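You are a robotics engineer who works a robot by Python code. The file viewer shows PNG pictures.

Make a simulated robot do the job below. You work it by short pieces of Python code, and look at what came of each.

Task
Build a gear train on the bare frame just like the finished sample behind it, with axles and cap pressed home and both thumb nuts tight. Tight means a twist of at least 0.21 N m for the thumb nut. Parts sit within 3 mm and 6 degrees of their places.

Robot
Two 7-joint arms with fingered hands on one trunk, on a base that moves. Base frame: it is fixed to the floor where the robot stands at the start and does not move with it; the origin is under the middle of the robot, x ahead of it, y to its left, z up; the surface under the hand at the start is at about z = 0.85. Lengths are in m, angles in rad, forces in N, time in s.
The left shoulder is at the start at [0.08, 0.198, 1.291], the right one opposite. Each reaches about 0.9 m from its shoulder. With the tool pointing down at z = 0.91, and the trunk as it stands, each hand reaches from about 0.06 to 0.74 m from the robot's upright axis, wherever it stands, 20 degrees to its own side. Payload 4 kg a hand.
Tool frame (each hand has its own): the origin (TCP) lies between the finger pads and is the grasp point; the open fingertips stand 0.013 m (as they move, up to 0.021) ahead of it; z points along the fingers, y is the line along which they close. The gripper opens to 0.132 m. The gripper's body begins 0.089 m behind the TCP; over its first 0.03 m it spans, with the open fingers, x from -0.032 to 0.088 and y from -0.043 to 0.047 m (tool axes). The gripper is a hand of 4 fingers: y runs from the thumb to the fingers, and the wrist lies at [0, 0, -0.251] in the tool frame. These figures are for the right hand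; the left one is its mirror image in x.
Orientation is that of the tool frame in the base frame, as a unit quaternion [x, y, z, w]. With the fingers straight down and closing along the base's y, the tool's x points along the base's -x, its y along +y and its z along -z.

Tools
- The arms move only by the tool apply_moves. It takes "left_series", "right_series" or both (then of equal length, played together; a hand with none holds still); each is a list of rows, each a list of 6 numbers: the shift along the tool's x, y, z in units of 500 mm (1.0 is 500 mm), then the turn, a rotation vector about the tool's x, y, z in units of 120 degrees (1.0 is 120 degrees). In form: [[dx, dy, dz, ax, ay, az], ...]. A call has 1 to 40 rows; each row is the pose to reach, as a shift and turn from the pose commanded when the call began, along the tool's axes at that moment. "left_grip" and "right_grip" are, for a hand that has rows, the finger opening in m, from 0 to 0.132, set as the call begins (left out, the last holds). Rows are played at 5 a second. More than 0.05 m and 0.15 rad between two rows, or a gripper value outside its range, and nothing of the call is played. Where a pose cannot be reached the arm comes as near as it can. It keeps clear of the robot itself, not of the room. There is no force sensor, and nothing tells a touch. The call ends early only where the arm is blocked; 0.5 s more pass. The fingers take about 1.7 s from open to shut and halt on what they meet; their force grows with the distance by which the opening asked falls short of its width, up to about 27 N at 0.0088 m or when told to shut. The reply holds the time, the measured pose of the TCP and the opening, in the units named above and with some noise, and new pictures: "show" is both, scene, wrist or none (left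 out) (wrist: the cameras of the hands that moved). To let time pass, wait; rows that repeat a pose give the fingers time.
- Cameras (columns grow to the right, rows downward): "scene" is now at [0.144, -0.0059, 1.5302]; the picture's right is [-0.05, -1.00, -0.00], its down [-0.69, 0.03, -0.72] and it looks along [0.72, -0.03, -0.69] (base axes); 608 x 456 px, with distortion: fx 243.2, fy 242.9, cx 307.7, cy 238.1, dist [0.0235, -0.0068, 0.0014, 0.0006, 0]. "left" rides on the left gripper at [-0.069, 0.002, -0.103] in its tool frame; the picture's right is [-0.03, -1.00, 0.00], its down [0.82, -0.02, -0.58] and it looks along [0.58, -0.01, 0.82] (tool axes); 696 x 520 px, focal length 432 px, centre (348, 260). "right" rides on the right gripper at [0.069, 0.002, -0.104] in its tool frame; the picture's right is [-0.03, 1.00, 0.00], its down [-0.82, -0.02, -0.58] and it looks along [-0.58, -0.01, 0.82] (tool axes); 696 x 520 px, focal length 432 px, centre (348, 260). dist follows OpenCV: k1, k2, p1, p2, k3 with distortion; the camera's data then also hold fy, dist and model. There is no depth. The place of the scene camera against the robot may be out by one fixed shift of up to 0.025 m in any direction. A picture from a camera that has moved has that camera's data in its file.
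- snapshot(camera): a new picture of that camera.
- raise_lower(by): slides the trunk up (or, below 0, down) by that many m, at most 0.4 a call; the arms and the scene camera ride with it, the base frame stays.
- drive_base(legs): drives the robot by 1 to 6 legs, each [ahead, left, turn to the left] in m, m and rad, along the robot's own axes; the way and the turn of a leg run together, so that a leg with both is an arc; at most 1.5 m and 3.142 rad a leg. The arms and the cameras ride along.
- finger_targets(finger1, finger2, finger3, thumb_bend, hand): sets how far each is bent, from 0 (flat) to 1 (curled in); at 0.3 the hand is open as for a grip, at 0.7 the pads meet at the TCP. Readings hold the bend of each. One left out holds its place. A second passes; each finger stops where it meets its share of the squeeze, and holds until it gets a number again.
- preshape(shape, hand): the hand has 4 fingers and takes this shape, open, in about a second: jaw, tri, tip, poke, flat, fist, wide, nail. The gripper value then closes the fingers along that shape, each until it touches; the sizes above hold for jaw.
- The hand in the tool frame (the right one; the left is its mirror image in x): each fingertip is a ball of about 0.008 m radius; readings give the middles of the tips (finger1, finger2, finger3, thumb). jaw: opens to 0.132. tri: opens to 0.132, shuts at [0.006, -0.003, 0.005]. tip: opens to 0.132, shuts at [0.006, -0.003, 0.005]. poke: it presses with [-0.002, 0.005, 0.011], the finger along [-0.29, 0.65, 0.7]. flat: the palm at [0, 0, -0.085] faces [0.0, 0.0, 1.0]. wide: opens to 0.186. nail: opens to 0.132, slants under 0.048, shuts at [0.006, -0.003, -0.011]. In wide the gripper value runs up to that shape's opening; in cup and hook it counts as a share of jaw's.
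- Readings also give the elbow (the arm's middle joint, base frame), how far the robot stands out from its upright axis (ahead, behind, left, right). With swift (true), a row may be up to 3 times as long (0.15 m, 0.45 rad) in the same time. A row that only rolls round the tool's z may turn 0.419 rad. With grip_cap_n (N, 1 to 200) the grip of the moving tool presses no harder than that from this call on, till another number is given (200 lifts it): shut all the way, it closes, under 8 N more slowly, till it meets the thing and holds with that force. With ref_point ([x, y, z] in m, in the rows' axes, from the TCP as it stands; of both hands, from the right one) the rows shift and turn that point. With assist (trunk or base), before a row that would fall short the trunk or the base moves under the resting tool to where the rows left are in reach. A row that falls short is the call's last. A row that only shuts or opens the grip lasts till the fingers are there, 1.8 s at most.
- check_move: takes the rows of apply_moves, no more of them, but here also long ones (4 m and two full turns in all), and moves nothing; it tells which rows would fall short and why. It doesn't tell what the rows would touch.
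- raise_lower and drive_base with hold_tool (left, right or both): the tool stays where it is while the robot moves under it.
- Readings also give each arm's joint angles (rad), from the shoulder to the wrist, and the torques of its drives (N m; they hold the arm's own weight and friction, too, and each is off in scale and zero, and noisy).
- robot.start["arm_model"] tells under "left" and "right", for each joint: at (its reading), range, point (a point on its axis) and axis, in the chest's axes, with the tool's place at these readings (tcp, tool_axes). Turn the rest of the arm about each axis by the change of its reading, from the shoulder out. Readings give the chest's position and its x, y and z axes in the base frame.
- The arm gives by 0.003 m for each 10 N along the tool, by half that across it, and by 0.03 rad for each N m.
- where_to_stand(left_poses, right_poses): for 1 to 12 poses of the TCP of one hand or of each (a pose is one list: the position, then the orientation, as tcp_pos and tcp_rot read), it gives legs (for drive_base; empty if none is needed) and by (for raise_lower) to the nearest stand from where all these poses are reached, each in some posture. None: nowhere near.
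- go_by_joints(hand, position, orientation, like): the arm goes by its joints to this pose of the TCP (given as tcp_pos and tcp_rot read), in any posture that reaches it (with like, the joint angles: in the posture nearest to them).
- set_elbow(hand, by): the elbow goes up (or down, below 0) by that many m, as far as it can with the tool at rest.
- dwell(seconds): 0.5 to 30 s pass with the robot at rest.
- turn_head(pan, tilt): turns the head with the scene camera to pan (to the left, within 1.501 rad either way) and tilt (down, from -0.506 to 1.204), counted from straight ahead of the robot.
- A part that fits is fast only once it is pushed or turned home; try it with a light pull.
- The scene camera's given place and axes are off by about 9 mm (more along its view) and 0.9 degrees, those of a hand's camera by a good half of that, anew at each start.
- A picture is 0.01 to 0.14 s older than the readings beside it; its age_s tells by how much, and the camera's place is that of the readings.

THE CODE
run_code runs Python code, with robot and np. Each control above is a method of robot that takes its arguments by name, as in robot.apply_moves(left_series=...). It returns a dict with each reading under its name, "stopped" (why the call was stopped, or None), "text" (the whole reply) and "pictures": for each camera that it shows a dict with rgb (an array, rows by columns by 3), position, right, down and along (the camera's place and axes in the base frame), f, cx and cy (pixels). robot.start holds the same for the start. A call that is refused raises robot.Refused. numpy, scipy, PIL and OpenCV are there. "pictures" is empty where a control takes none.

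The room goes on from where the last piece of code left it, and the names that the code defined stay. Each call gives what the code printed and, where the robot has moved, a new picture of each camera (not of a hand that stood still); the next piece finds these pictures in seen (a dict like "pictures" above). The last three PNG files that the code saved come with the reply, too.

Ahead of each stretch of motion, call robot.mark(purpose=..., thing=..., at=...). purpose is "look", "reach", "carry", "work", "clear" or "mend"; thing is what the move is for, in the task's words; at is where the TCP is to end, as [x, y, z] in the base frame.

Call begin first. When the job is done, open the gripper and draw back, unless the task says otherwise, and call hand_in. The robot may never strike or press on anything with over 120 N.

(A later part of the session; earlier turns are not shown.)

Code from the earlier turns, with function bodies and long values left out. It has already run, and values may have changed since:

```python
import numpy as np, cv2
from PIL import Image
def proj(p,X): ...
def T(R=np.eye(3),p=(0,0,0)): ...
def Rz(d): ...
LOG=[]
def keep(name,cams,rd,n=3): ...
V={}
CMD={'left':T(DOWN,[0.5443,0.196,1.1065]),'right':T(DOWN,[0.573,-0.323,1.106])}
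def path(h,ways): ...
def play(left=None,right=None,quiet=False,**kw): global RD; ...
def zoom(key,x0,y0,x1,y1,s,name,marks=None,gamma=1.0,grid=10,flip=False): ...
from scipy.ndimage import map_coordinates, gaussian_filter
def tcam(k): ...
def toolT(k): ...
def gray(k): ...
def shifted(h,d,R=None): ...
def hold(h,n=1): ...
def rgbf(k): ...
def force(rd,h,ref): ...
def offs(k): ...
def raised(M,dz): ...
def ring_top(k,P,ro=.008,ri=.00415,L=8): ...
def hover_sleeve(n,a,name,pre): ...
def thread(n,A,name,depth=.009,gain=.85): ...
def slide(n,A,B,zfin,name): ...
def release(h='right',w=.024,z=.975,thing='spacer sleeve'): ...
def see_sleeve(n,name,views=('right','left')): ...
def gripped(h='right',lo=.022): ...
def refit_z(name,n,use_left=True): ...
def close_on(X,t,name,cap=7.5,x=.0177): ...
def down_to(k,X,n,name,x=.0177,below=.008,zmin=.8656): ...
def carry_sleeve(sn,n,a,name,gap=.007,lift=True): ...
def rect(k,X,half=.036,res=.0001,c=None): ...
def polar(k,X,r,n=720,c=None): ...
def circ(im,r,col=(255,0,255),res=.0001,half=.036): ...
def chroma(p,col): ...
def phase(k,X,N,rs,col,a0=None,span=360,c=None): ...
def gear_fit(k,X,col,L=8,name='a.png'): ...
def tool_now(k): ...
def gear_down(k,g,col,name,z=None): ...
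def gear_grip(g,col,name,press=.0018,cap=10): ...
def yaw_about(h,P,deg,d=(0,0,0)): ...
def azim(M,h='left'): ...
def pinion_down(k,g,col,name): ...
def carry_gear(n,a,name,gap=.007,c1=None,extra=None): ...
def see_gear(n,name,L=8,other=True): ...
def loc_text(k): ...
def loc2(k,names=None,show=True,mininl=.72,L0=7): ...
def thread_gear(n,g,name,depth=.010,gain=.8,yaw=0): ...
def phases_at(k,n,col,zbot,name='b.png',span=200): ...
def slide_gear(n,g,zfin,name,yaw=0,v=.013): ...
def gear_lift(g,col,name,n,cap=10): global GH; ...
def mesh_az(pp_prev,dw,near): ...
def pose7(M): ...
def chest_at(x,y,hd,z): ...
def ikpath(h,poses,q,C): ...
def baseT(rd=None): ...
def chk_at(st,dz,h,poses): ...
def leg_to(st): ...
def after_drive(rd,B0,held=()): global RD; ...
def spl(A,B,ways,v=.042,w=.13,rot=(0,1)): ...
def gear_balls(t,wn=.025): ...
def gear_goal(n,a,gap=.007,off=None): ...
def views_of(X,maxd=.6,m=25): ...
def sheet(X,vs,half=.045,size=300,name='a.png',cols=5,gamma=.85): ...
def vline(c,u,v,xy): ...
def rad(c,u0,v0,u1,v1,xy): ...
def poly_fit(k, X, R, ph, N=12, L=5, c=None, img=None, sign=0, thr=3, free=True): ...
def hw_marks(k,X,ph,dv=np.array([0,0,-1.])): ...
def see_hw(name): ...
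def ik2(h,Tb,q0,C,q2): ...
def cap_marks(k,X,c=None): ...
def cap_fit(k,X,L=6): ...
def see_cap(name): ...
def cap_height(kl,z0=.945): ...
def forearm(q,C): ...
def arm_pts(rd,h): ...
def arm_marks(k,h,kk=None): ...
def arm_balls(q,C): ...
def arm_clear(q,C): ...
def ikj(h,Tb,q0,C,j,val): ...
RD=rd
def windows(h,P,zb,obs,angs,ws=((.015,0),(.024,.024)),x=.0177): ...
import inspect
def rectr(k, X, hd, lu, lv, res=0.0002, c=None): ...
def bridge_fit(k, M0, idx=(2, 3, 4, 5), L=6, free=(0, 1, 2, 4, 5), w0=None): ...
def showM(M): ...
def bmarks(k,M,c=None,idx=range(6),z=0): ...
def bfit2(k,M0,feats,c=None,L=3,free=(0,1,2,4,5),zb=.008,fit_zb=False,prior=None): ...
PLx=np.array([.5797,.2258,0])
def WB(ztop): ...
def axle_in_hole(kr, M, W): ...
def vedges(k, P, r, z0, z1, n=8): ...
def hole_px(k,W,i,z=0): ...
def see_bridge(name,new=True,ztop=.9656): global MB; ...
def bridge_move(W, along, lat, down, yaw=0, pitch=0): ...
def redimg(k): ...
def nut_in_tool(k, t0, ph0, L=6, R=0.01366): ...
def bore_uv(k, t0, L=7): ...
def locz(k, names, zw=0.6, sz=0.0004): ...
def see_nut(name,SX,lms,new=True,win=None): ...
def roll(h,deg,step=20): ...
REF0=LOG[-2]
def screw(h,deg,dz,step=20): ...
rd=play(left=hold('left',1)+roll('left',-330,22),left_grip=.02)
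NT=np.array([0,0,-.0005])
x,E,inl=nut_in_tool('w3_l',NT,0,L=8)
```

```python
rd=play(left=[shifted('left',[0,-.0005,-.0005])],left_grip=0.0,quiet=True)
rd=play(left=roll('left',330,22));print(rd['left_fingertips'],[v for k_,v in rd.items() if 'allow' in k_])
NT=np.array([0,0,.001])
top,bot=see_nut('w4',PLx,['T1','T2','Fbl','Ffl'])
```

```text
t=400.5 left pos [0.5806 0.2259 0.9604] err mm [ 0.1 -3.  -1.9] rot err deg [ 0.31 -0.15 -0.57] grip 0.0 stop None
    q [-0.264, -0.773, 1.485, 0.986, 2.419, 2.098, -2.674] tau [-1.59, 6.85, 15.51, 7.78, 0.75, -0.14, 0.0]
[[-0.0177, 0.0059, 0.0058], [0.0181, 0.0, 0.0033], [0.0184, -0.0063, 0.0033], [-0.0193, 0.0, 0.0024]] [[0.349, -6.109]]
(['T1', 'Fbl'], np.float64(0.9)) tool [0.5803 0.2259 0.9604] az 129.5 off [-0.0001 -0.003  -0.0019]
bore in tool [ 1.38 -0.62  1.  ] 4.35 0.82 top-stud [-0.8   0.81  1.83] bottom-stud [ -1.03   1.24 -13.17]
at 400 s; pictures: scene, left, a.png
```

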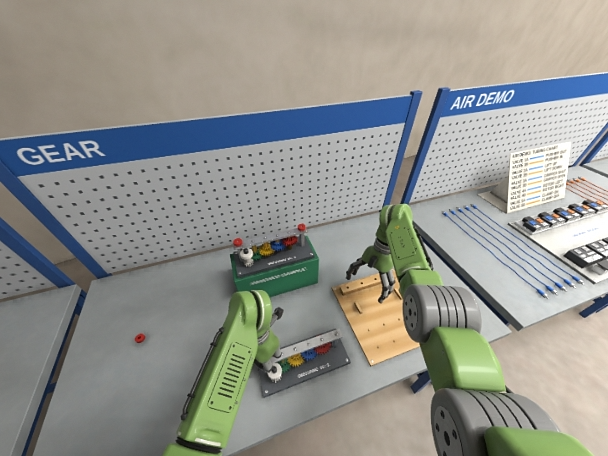

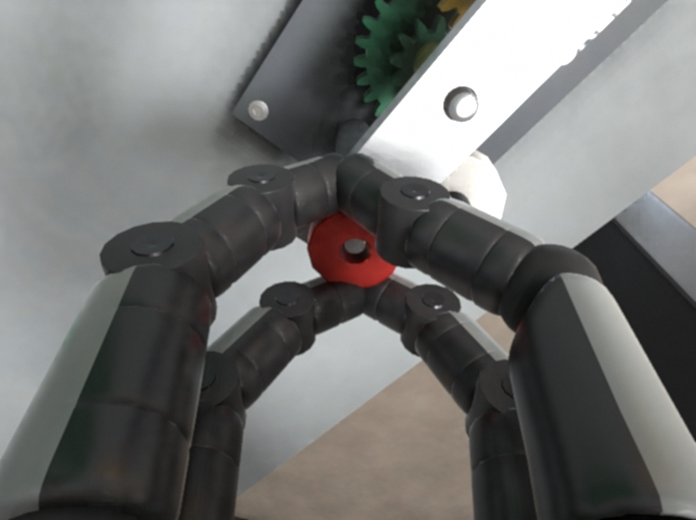

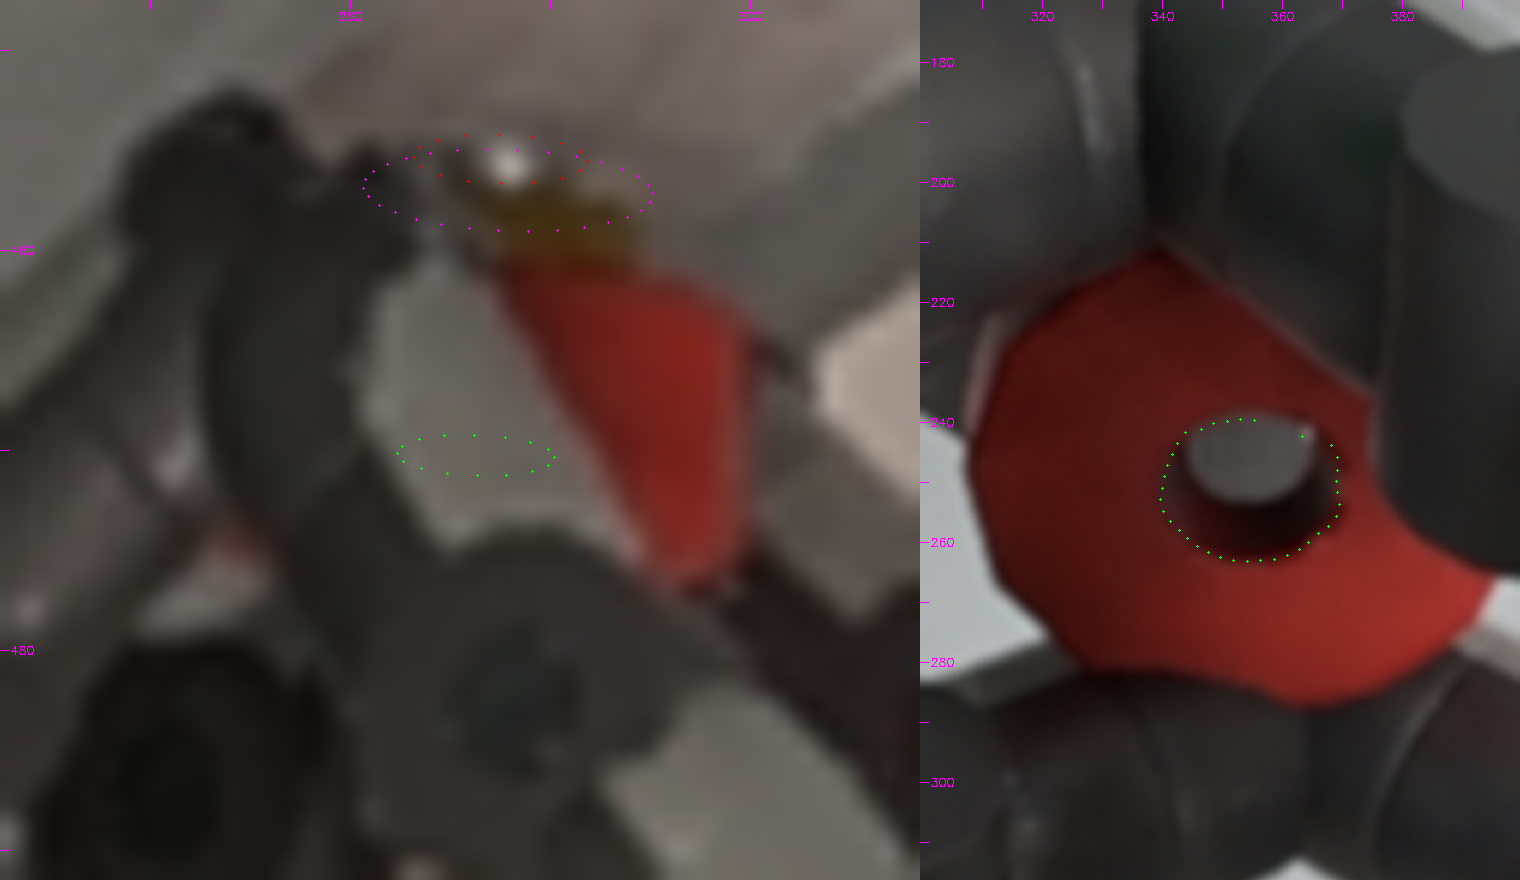

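```python
def reg(k,kref,box=(296,420,345,462)):
    x0,y0,x1,y1=box;a=gray(kref).astype(np.float32);b=gray(k).astype(np.float32);m=np.zeros(a.shape,np.uint8);m[y0:y1,x0:x1]=255
    Wm=np.eye(2,3,dtype=np.float32);Wm[0,2]=x0;Wm[1,2]=y0
    cc,Wm=cv2.findTransformECC(a[y0:y1,x0:x1],b,Wm,cv2.MOTION_TRANSLATION,(3,100,1e-5),None,1);return Wm[:,2]-[x0,y0],cc
ims=[]
for k_ in['v8_r','v9_r','w1_r','w2_r','w3_r','w4_r']:
    d,cc=reg(k_,'w3_r');g=rgbf(k_);red=g[...,0]-g[...,1];vs=np.arange(450,484,.1)
    out=[]
    for u in(291,293,295):
        p=gaussian_filter(map_coordinates(red,[vs+d[1],0*vs+u+d[0]],order=1),5);gr=np.gradient(p);out.append((round(vs[np.argmax(gr)],1),round(vs[np.argmin(gr)],1)))
    print(k_,np.round(d,2),round(cc,3),np.array(out).tolist())
    Wm=np.float32([[.1,0,268+d[0]],[0,.1,446+d[1]]]);ims.append(cv2.warpAffine(V[k_]['rgb'],Wm,(400,400),flags=cv2.INTER_CUBIC|cv2.WARP_INVERSE_MAP))
im=np.vstack([np.hstack(ims[:3]),np.hstack(ims[3:])]);im=(255*(im/255.)**.75).astype(np.uint8);Image.fromarray(im).save('a.png')
```

```text
v8_r [-0.22  0.36] 0.96 [[460.1, 463.2], [468.6, 463.0], [467.5, 460.1]]
v9_r [-0.23 -0.05] 0.965 [[457.7, 461.2], [471.9, 459.7], [471.9, 460.2]]
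w1_r [-0.02 -0.12] 0.965 [[462.6, 466.4], [463.2, 467.5], [463.7, 469.2]]
w2_r [-1.06 -0.67] 0.964 [[462.2, 473.4], [462.4, 477.8], [463.0, 478.2]]
w3_r [0. 0.] 1.0 [[461.9, 478.6], [462.4, 478.7], [463.0, 478.5]]
w4_r [ 0.47 -0.18] 0.962 [[461.0, 469.1], [461.5, 472.9], [461.9, 476.7]]
at 400 s; pictures: a.png
```

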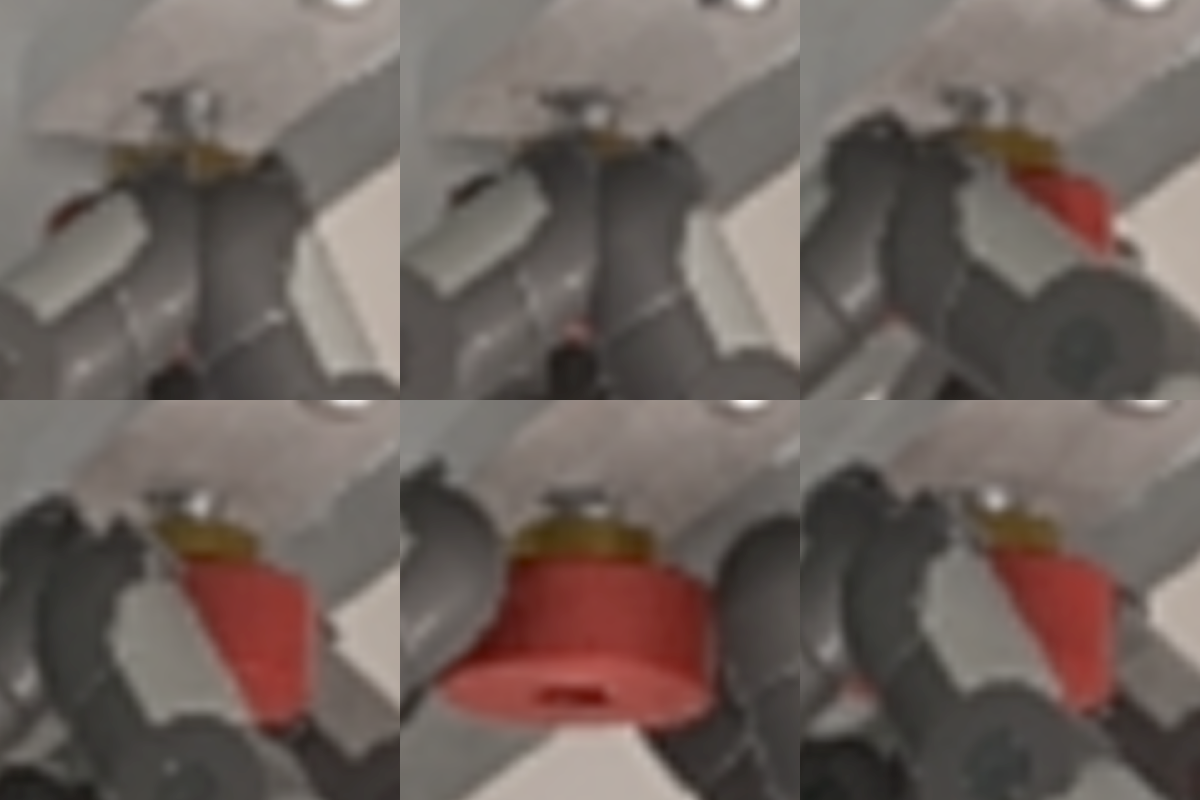

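```python
def knob_v(name):
    k_=name+'_r';d,cc=reg(k_,'w3_r');g=rgbf(k_);red=g[...,0]-g[...,1];vs=np.arange(452,470,.1);out=[]
    for u in(291,293,295):
        p=gaussian_filter(map_coordinates(red,[vs+d[1],0*vs+u+d[0]],order=1),5);out.append(vs[np.argmax(np.gradient(p))])
    return np.round(out,1),round(float(np.mean(out)),2)
def stroke(deg=330,back=330,d=(0,0,0),w=.02):
    play(left=hold('left',1)+roll('left',-back,23.6),left_grip=w,quiet=True)
    play(left=[shifted('left',d)],left_grip=0.0,quiet=True)
    rd=play(left=roll('left',deg,23.6));print(rd['left_fingertips'],[v for k_,v in rd.items() if 'allow' in k_])
stroke()
top,bot=see_nut('w5',PLx,['T1','T2','Fbl','Ffl']);print(knob_v('w4'),knob_v('w5'))
```

```text
t=410.2 left pos [0.5796 0.227  0.9611] err mm [-0.9 -1.9 -1.2] rot err deg [ 0.3   0.11 -0.05] grip 0.0001 stop None
    q [-0.258, -0.778, 1.497, 0.977, 2.424, 2.096, -2.669] tau [-0.01, 7.53, 15.6, 8.31, 0.09, -0.2, -0.02]
[[-0.018, 0.007, 0.006], [0.0177, 0.0009, 0.0028], [0.0184, -0.0064, 0.0045], [-0.0204, 0.0004, 0.0018]] [[0.349, -6.109]]
(['T1', 'Fbl'], np.float64(0.2)) tool [0.5797 0.2255 0.9615] az 129.9 off [-0.0009 -0.0028 -0.001 ]
bore in tool [ 0.01 -0.02  1.  ] 4.36 0.68 top-stud [-0.03 -0.3   2.86] bottom-stud [ -0.32   0.04 -12.14]
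(array([461. , 461.5, 461.9]), 461.47) (array([459.9, 460.1, 460.8]), 460.27)
at 410 s; pictures: scene, a.png
```

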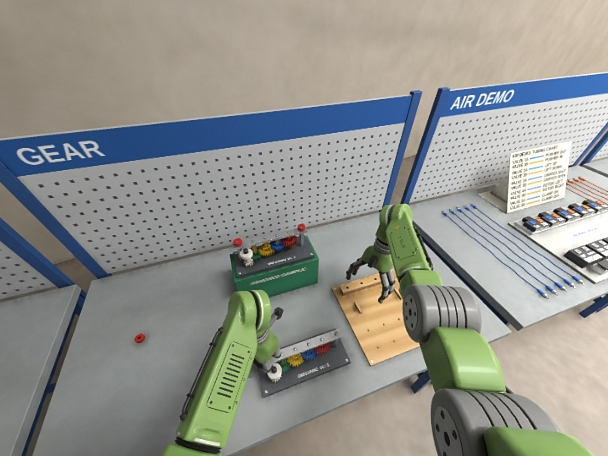

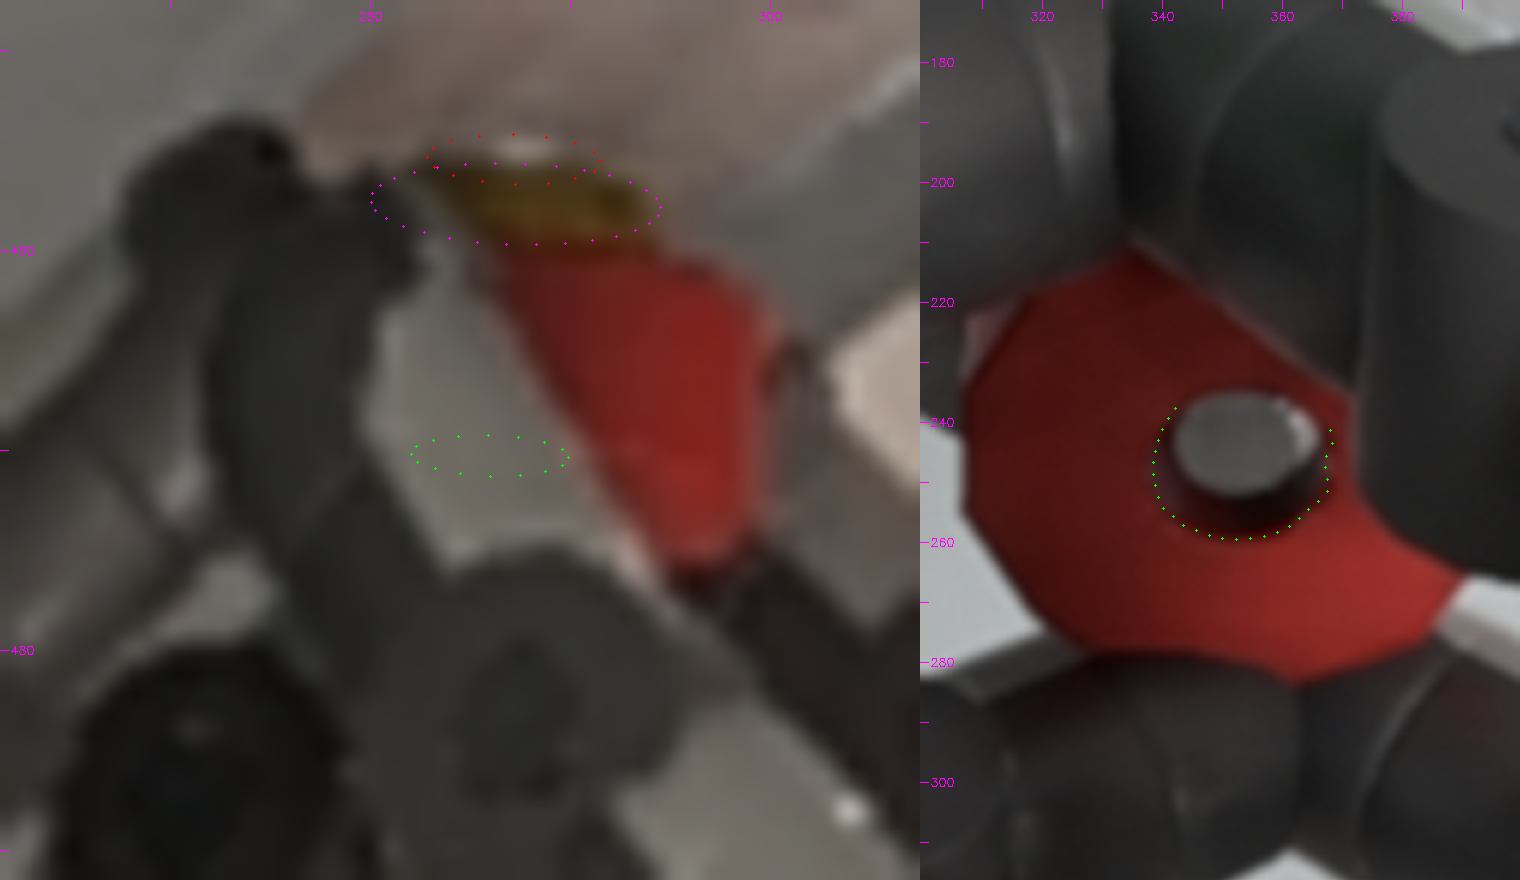

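```python
stroke(d=(0,0,-.0007))
top,bot=see_nut('w6',PLx,['T1','T2','Fbl','Ffl']);print(knob_v('w6'))
```

```text
t=419.6 left pos [0.5801 0.2255 0.9607] err mm [-0.4 -3.4 -0.9] rot err deg [ 0.26  0.01 -0.31] grip 0.0 stop None
    q [-0.26, -0.745, 1.435, 1.028, 2.402, 2.131, -2.693] tau [0.21, 8.43, 15.16, 8.4, 0.1, -0.67, -0.07]
[[-0.0176, 0.0063, 0.0059], [0.0186, 0.0003, 0.004], [0.0181, -0.0044, 0.0056], [-0.0201, 0.0003, 0.0031]] [[0.349, -6.109]]
(['T1', 'Fbl'], np.float64(0.08)) tool [0.5799 0.2254 0.961 ] az 129.6 off [-0.0005 -0.0034 -0.0007]
bore in tool [-0.29 -0.13  1.  ] 4.4 0.78 top-stud [ 0.32 -0.66  2.39] bottom-stud [  0.05  -0.27 -12.61]
(array([458.8, 459. , 459.7]), 459.17)
at 420 s; pictures: scene, a.png
```

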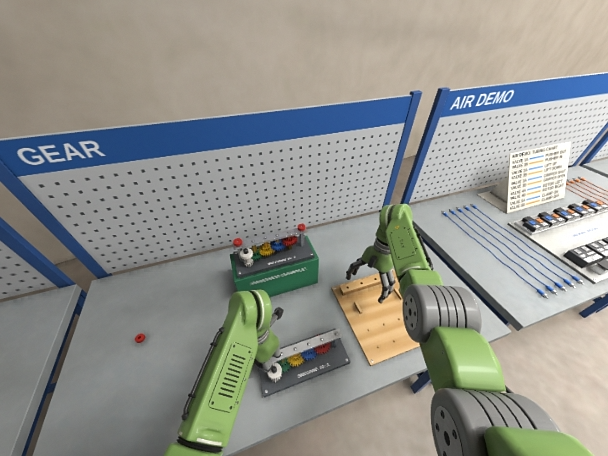

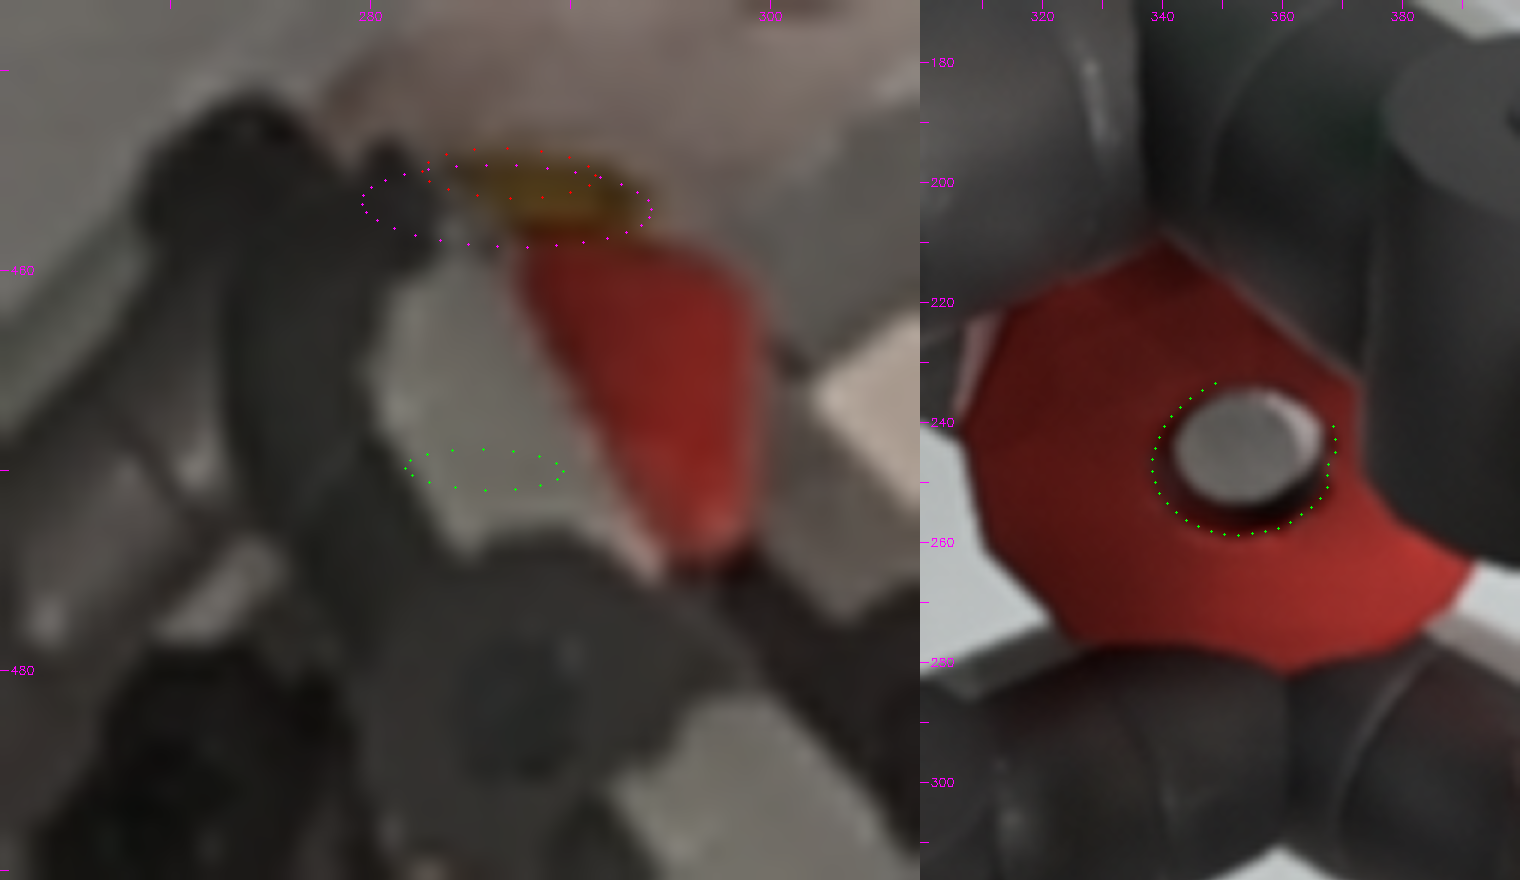

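```python
play(left=hold('left',1)+roll('left',-315,23.6),left_grip=.02,quiet=True)
keep('w7',['left','right'],RD);k='w7_l';print(locz(k,['T1','Fbl','Ffl']),toolT(k)[:3,3],offs(k),knob_v('w7'))
x,E,inl=nut_in_tool(k,np.array([0,0,.001]),0,L=8);print(x,inl)
X,r_,E2,inl2=bore_uv(k,[0,0,toolT(k)[2,3]-.9589]);print(X,r_,inl2)
zoom(k,290,170,420,310,6,'a.png',marks=[(E,(0,255,0))])
```

```text
(['T1'], np.float64(0.09)) [0.5788 0.2263 0.9616] [-0.0013 -0.003  -0.0002] (array([458.5, 459. , 459.7]), 459.07)
[ 0.0014  0.0003  0.0039  9.9582 -0.77    1.3549] 0.95
[0.0011 0.0003 0.0027] 0.004370584400115211 0.9
at 424 s; pictures: scene, left, a.png
```

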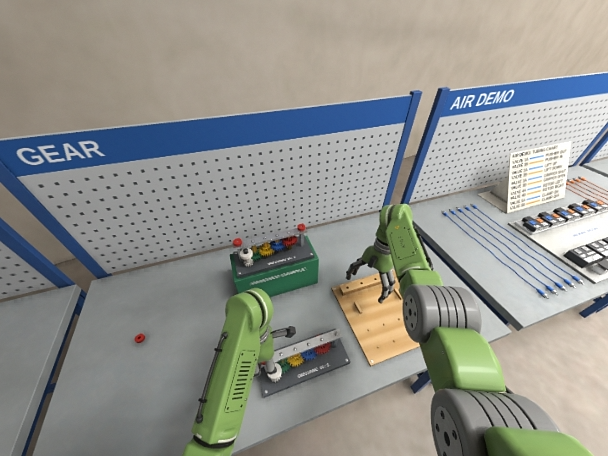

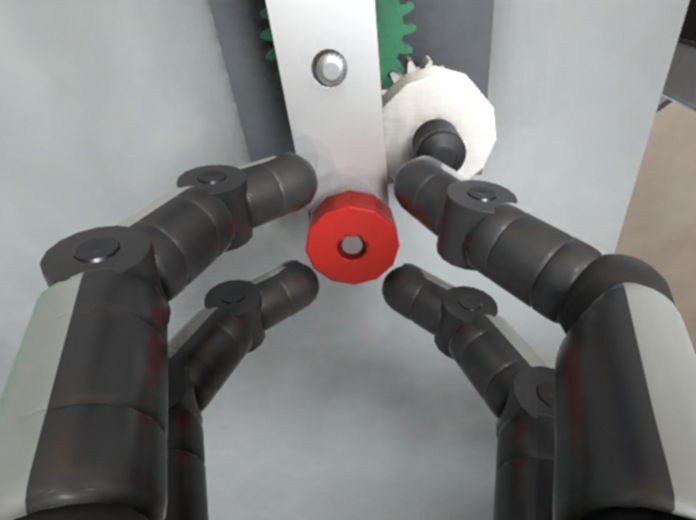

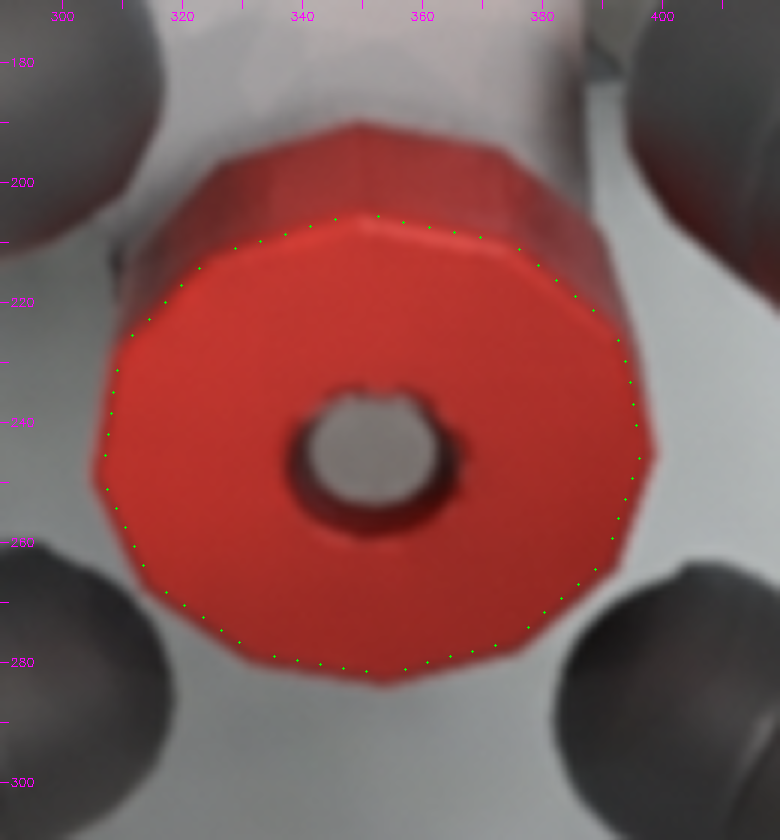

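```python
src=inspect.getsource(nut_in_tool).replace("p,s_=edge1d(g[...,0],q,nn,LL,-1)","p,s_=edge1d(g,q,nn,LL,0)");exec(src)
x,E,inl=nut_in_tool('w7_l',np.array([0.0005,0,.002]),10,L=4);print(x,inl)
M=CMD['left'];Pn=(M@[.0008,.0003,.0022,1])[:3];Rn=M[:3,:3]@Rz(x[3]-30);G=T(Rn,Pn-Rn@[-.0178,0,.0006])
rd=play(left=hold('left',1)+path('left',[(G,dict(n=3))]),left_grip=.038);print(rd['left_fingertips'],[v for k_,v in rd.items() if 'allow' in k_])
keep('w8',['left'],RD);k='w8_l';print(locz(k,['T1','Fbl','Ffl']),toolT(k)[:3,3],offs(k))
x,E,inl=nut_in_tool(k,np.array([-.0178,0,.0006]),0,L=7);print(x,inl)
zoom(k,260,110,450,270,5,'a.png',marks=[(E,(0,255,0)),(proj(tcam(k),np.array([[-.0178,0,z] for z in np.arange(-.004,.016,.001)])),(0,255,255))])
```

```text
[-0.0011  0.0003 -0.0004  9.9542 -0.2966  0.1209] 0.95
t=425.4 left pos [0.5748 0.2445 0.9602] err mm [-1.5 -2.4  0.2] rot err deg [0.14 0.18 0.23] grip 0.0376 stop None
    q [-0.215, -0.283, 0.49, 1.801, 1.995, 2.695, 2.707] tau [-0.39, 6.8, 9.91, 5.82, -0.05, -0.02, 0.03]
[[-0.0183, 0.0276, 0.0054], [0.0176, 0.0272, 0.0048], [0.0181, -0.0266, 0.0047], [-0.0189, -0.0271, 0.0049]] [[6.109, -0.349]]
(['Fbl'], np.float64(0.06)) [0.575  0.2439 0.9606] [-0.0014 -0.0027  0.0004]
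[-0.0201  0.0001 -0.0013  0.019  -0.4118  0.0691] 0.97
at 425 s; pictures: scene, left, a.png
```

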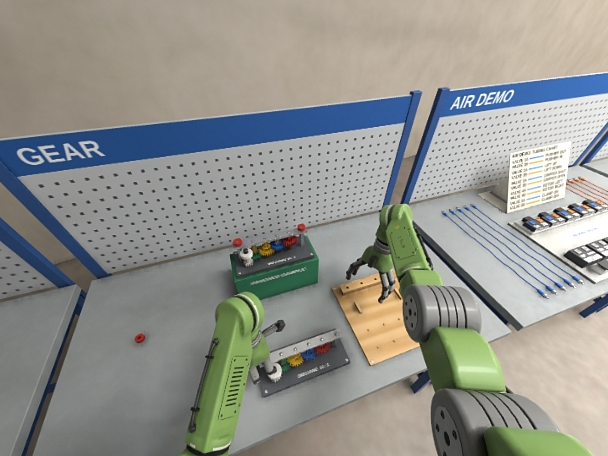

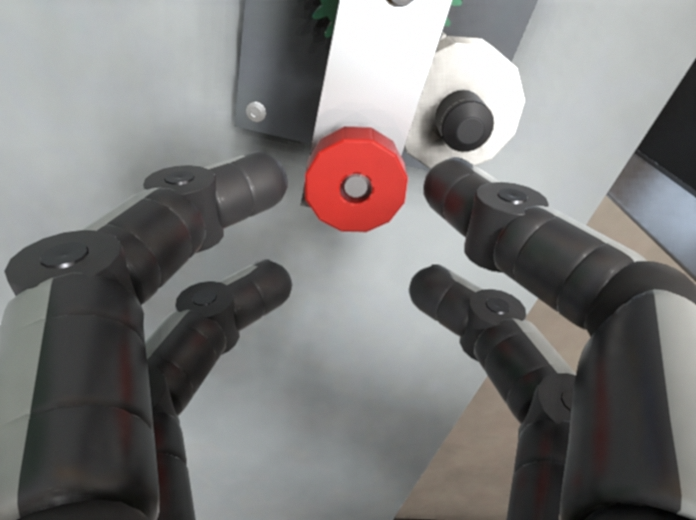

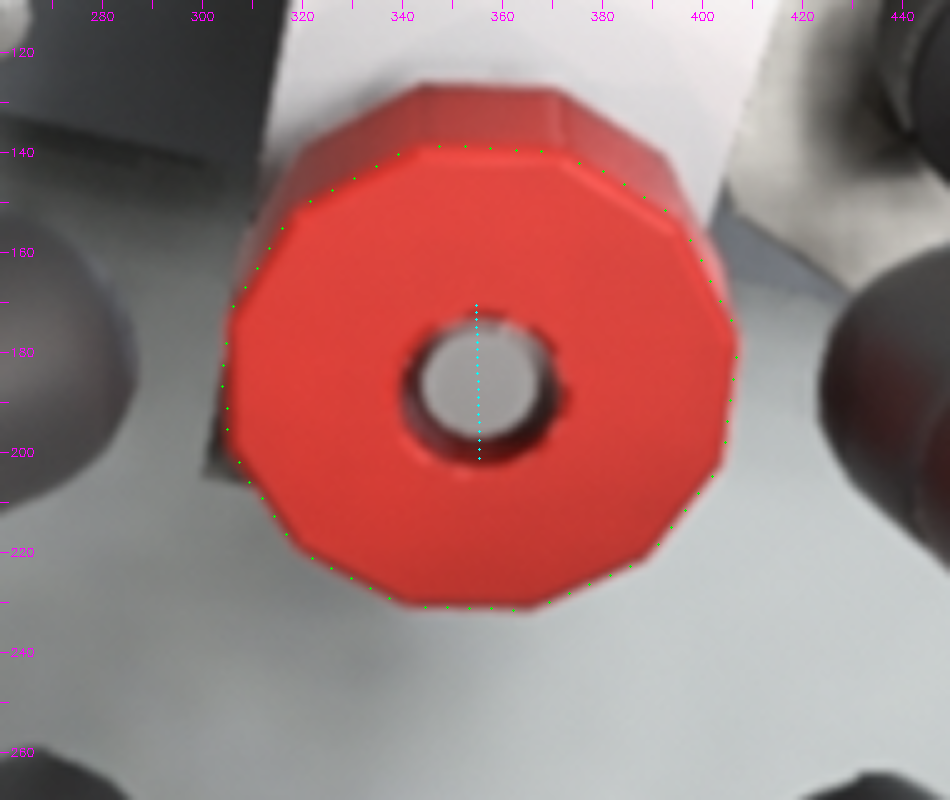

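```python
def tq(h='left',n=3):
    global RD
    v=[RD[h+'_joint torques'][6]]
    for i in range(n):
        RD=robot.dwell(seconds=.5);v.append(RD[h+'_joint torques'][6])
    return np.round(v,2),round(float(np.mean(v)),3)
t0=[r['left_joint torques'][6] for r in LOG[-60:] if r['left_grip_width']>.015];print('free wrist torque',np.mean(t0),np.std(t0),len(t0))
rd=play(left=hold('left',3),left_grip=0.0,grip_cap_n=200);print(rd['left_fingertips'])
PN=(CMD['left']@[-.0186,0,0,1])[:3]
def turn_about(h,P,deg,dz=0,step=8.4):
    n=int(np.ceil(abs(deg)/step));return [yaw_about(h,P,-deg*(i+1)/n,(0,0,-dz*(i+1)/n)) for i in range(n)]
def see_pinch(name,ph=0):
    keep(name,['left','right'],RD);k=name+'_l'
    x,E,inl=nut_in_tool(k,np.array([-.0195,0,-.0005]),ph,L=6);a=azim(toolT(k),'left')
    print('nut in hand',np.round(x[:3]*1000,1),'phase',round(x[3],1),inl,'hand az',round(a,1),'tips',np.round(np.array(RD['left_fingertips'])[[0,3]]*1000,1).tolist())
    zoom(k,260,110,450,270,5,'a.png',marks=[(E,(0,255,0))]);return x
x=see_pinch('w9')
rd=play(left=turn_about('left',PN,90,.0003));x=see_pinch('w10',x[3]);print(knob_v('w10'),RD['left_joint torques'])
```

```text
free wrist torque 0.035555555555555556 0.035624932315292 45
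t=427.1 left pos [0.5748 0.2441 0.9602] err mm [-1.5 -2.8  0.2] rot err deg [0.3  0.2  0.07] grip 0.013 stop None
    q [-0.215, -0.283, 0.492, 1.799, 1.993, 2.695, 2.705] tau [0.06, 7.38, 9.47, 6.38, -0.03, -0.26, 0.1]
[[-0.0178, 0.0198, 0.0056], [0.0175, 0.0056, 0.0055], [0.0183, -0.0067, 0.0056], [-0.0195, -0.0198, 0.0052]]
nut in hand [-20.1   0.2  -1.7] phase -0.4 0.98 hand az 105.0 tips [[-17.8, 19.8, 5.6], [-19.5, -19.8, 5.2]]
t=429.7 left pos [0.599  0.2307 0.9585] err mm [-0.1 -3.  -1.2] rot err deg [ 0.24 -0.08 -0.11] grip 0.0136 stop None
    q [-0.222, -0.36, 0.777, 1.513, 2.154, 2.498, 1.3] tau [-0.97, 6.57, 10.66, 6.85, 0.42, 0.01, 0.06]
nut in hand [-19.9   0.3  -2.5] phase 1.8 0.75 hand az 14.8 tips [[-17.9, 17.9, 4.0], [-19.6, -17.0, 4.2]]
(array([468.4, 466.9, 459.3]), 464.87) [-0.97, 6.57, 10.66, 6.85, 0.42, 0.01, 0.06]
at 430 s; pictures: scene, left, a.png
```

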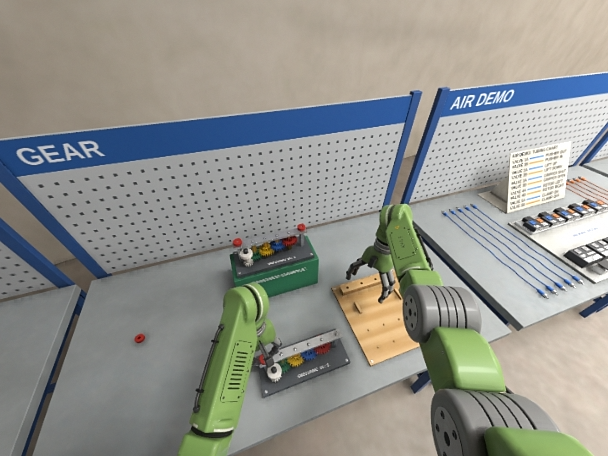

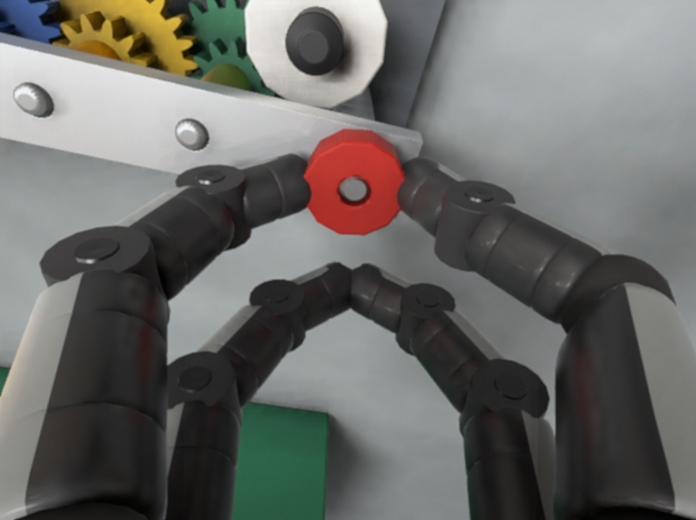

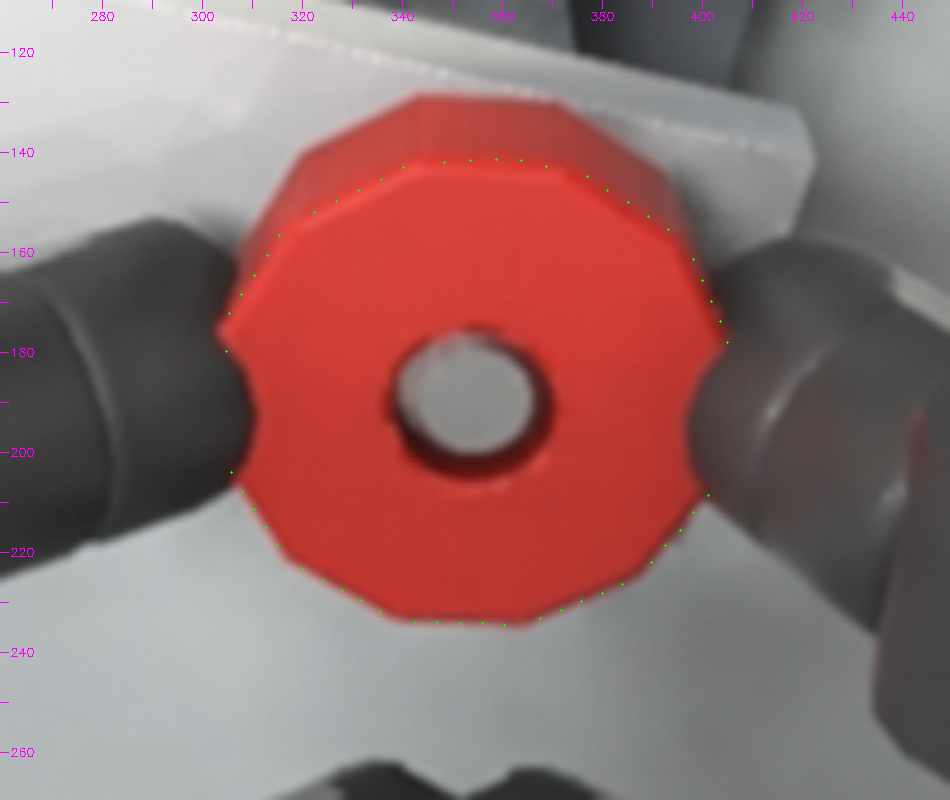

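```python
T0=.036;tot=90
for i in range(3):
    rd=play(left=turn_about('left',PN,40,-.0005 if i==0 else 0),quiet=True);tot+=40
    x=see_pinch('w11_%d'%i,x[3]);print(tot,'torque',round(RD['left_joint torques'][6]-T0,2),RD['left_tcp_pos'])
    if abs(RD['left_joint torques'][6]-T0)>.1 or abs(x[3])>5: break
```

```text
nut in hand [-19.3   0.5  -1. ] phase 0.9 0.78 hand az -25.1 tips [[-17.9, 17.9, 4.0], [-19.6, -17.0, 4.2]]
130 torque 0.01 [0.5964, 0.2172, 0.9589]
nut in hand [-19.1   0.3  -0.7] phase 1.6 0.72 hand az -65.1 tips [[-17.9, 17.9, 4.0], [-19.6, -17.0, 4.2]]
170 torque -0.08 [0.5871, 0.2078, 0.9601]
nut in hand [-18.2   0.4   0.8] phase -1.7 0.82 hand az -104.9 tips [[-17.9, 17.6, 4.9], [-18.2, -17.3, 3.2]]
210 torque -0.04 [0.5754, 0.2072, 0.9589]
at 435 s; pictures: scene, left, a.png
```

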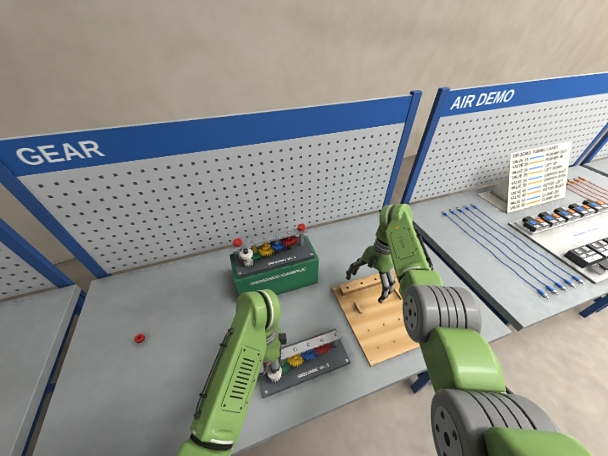

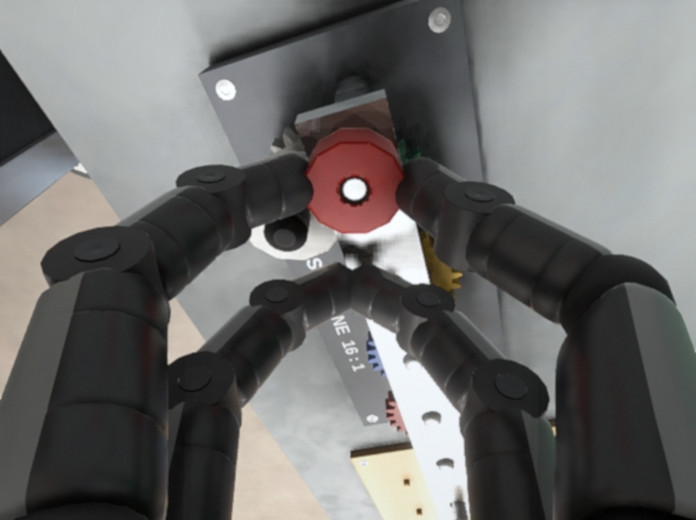

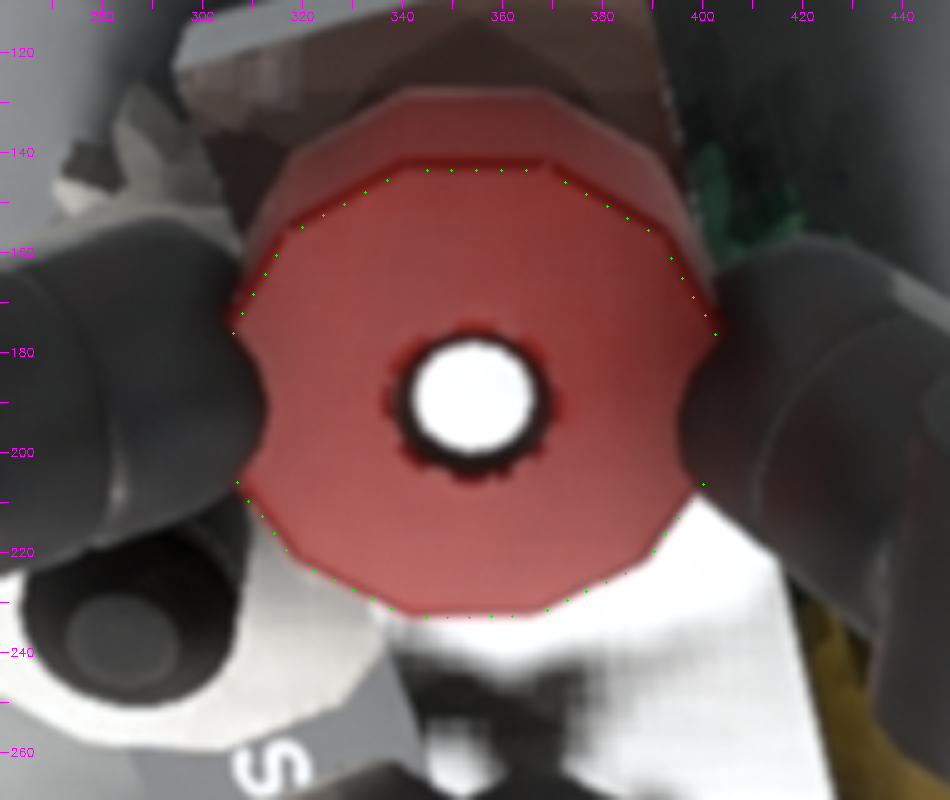

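```python
for i in range(4):
    rd=play(left=turn_about('left',PN,16.8,-.0004 if i==0 else 0),quiet=True);tot+=16.8
    x=see_pinch('w12_%d'%i,x[3]);print(tot,'torque',round(RD['left_joint torques'][6]-T0,2),RD['left_tcp_pos'],RD['left_joint torques'])
    if abs(RD['left_joint torques'][6]-T0)>.14 or abs(x[3])>6: break
```

```text
nut in hand [-19.    0.6  -0.4] phase -5.0 0.7 hand az -121.4 tips [[-17.9, 17.6, 4.9], [-18.9, -17.7, 3.7]]
226.8 torque -0.2 [0.57, 0.2098, 0.9602] [0.43, 6.05, 13.45, 7.22, -0.76, -0.17, -0.16]
at 436 s; pictures: scene, left, a.png
```

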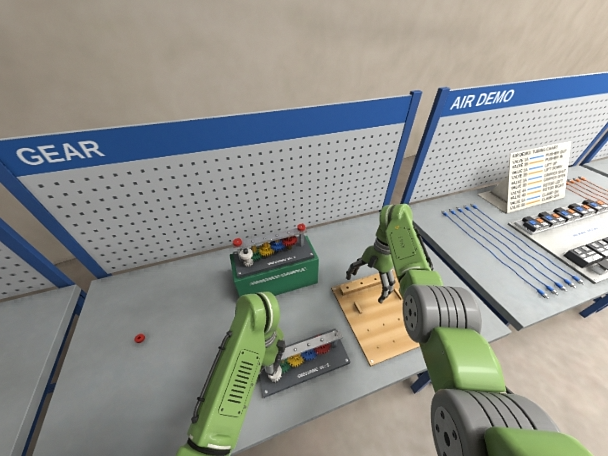

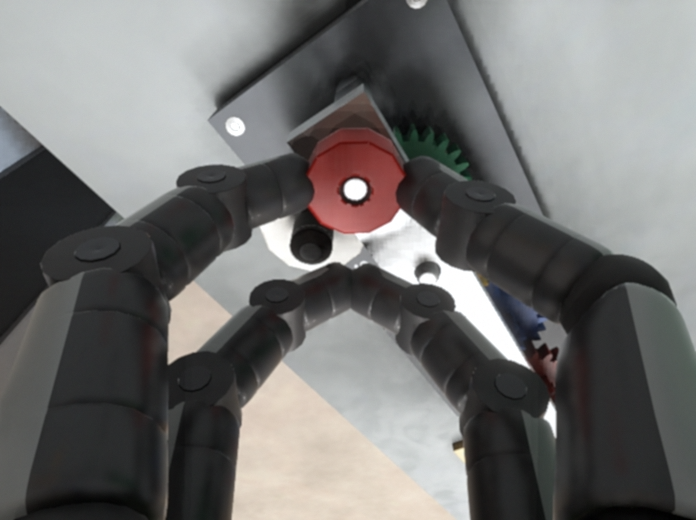

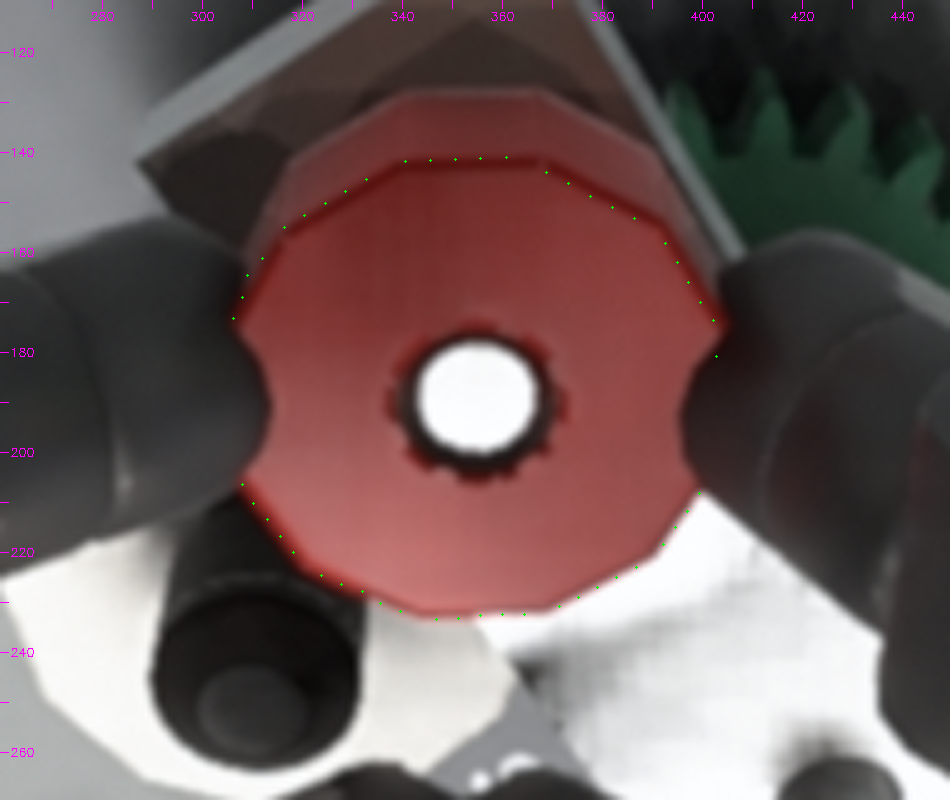

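```python
rd=play(left=turn_about('left',PN,15),quiet=True);tot+=15
x=see_pinch('w13',x[3]);v,m=tq(n=2);print(tot,v,round(m-T0,2),RD['left_tcp_pos'],RD['left_joint torques'])
```

```text
nut in hand [-18.8  -0.2   0.3] phase -6.1 0.63 hand az -136.2 tips [[-17.3, 18.1, 4.3], [-18.9, -17.7, 3.7]]
241.8 [-0.2  -0.16 -0.23] -0.23 [0.5675, 0.212, 0.9598] [0.68, 6.21, 13.4, 7.18, -0.76, -0.29, -0.23]
at 438 s; pictures: scene, left, a.png
```

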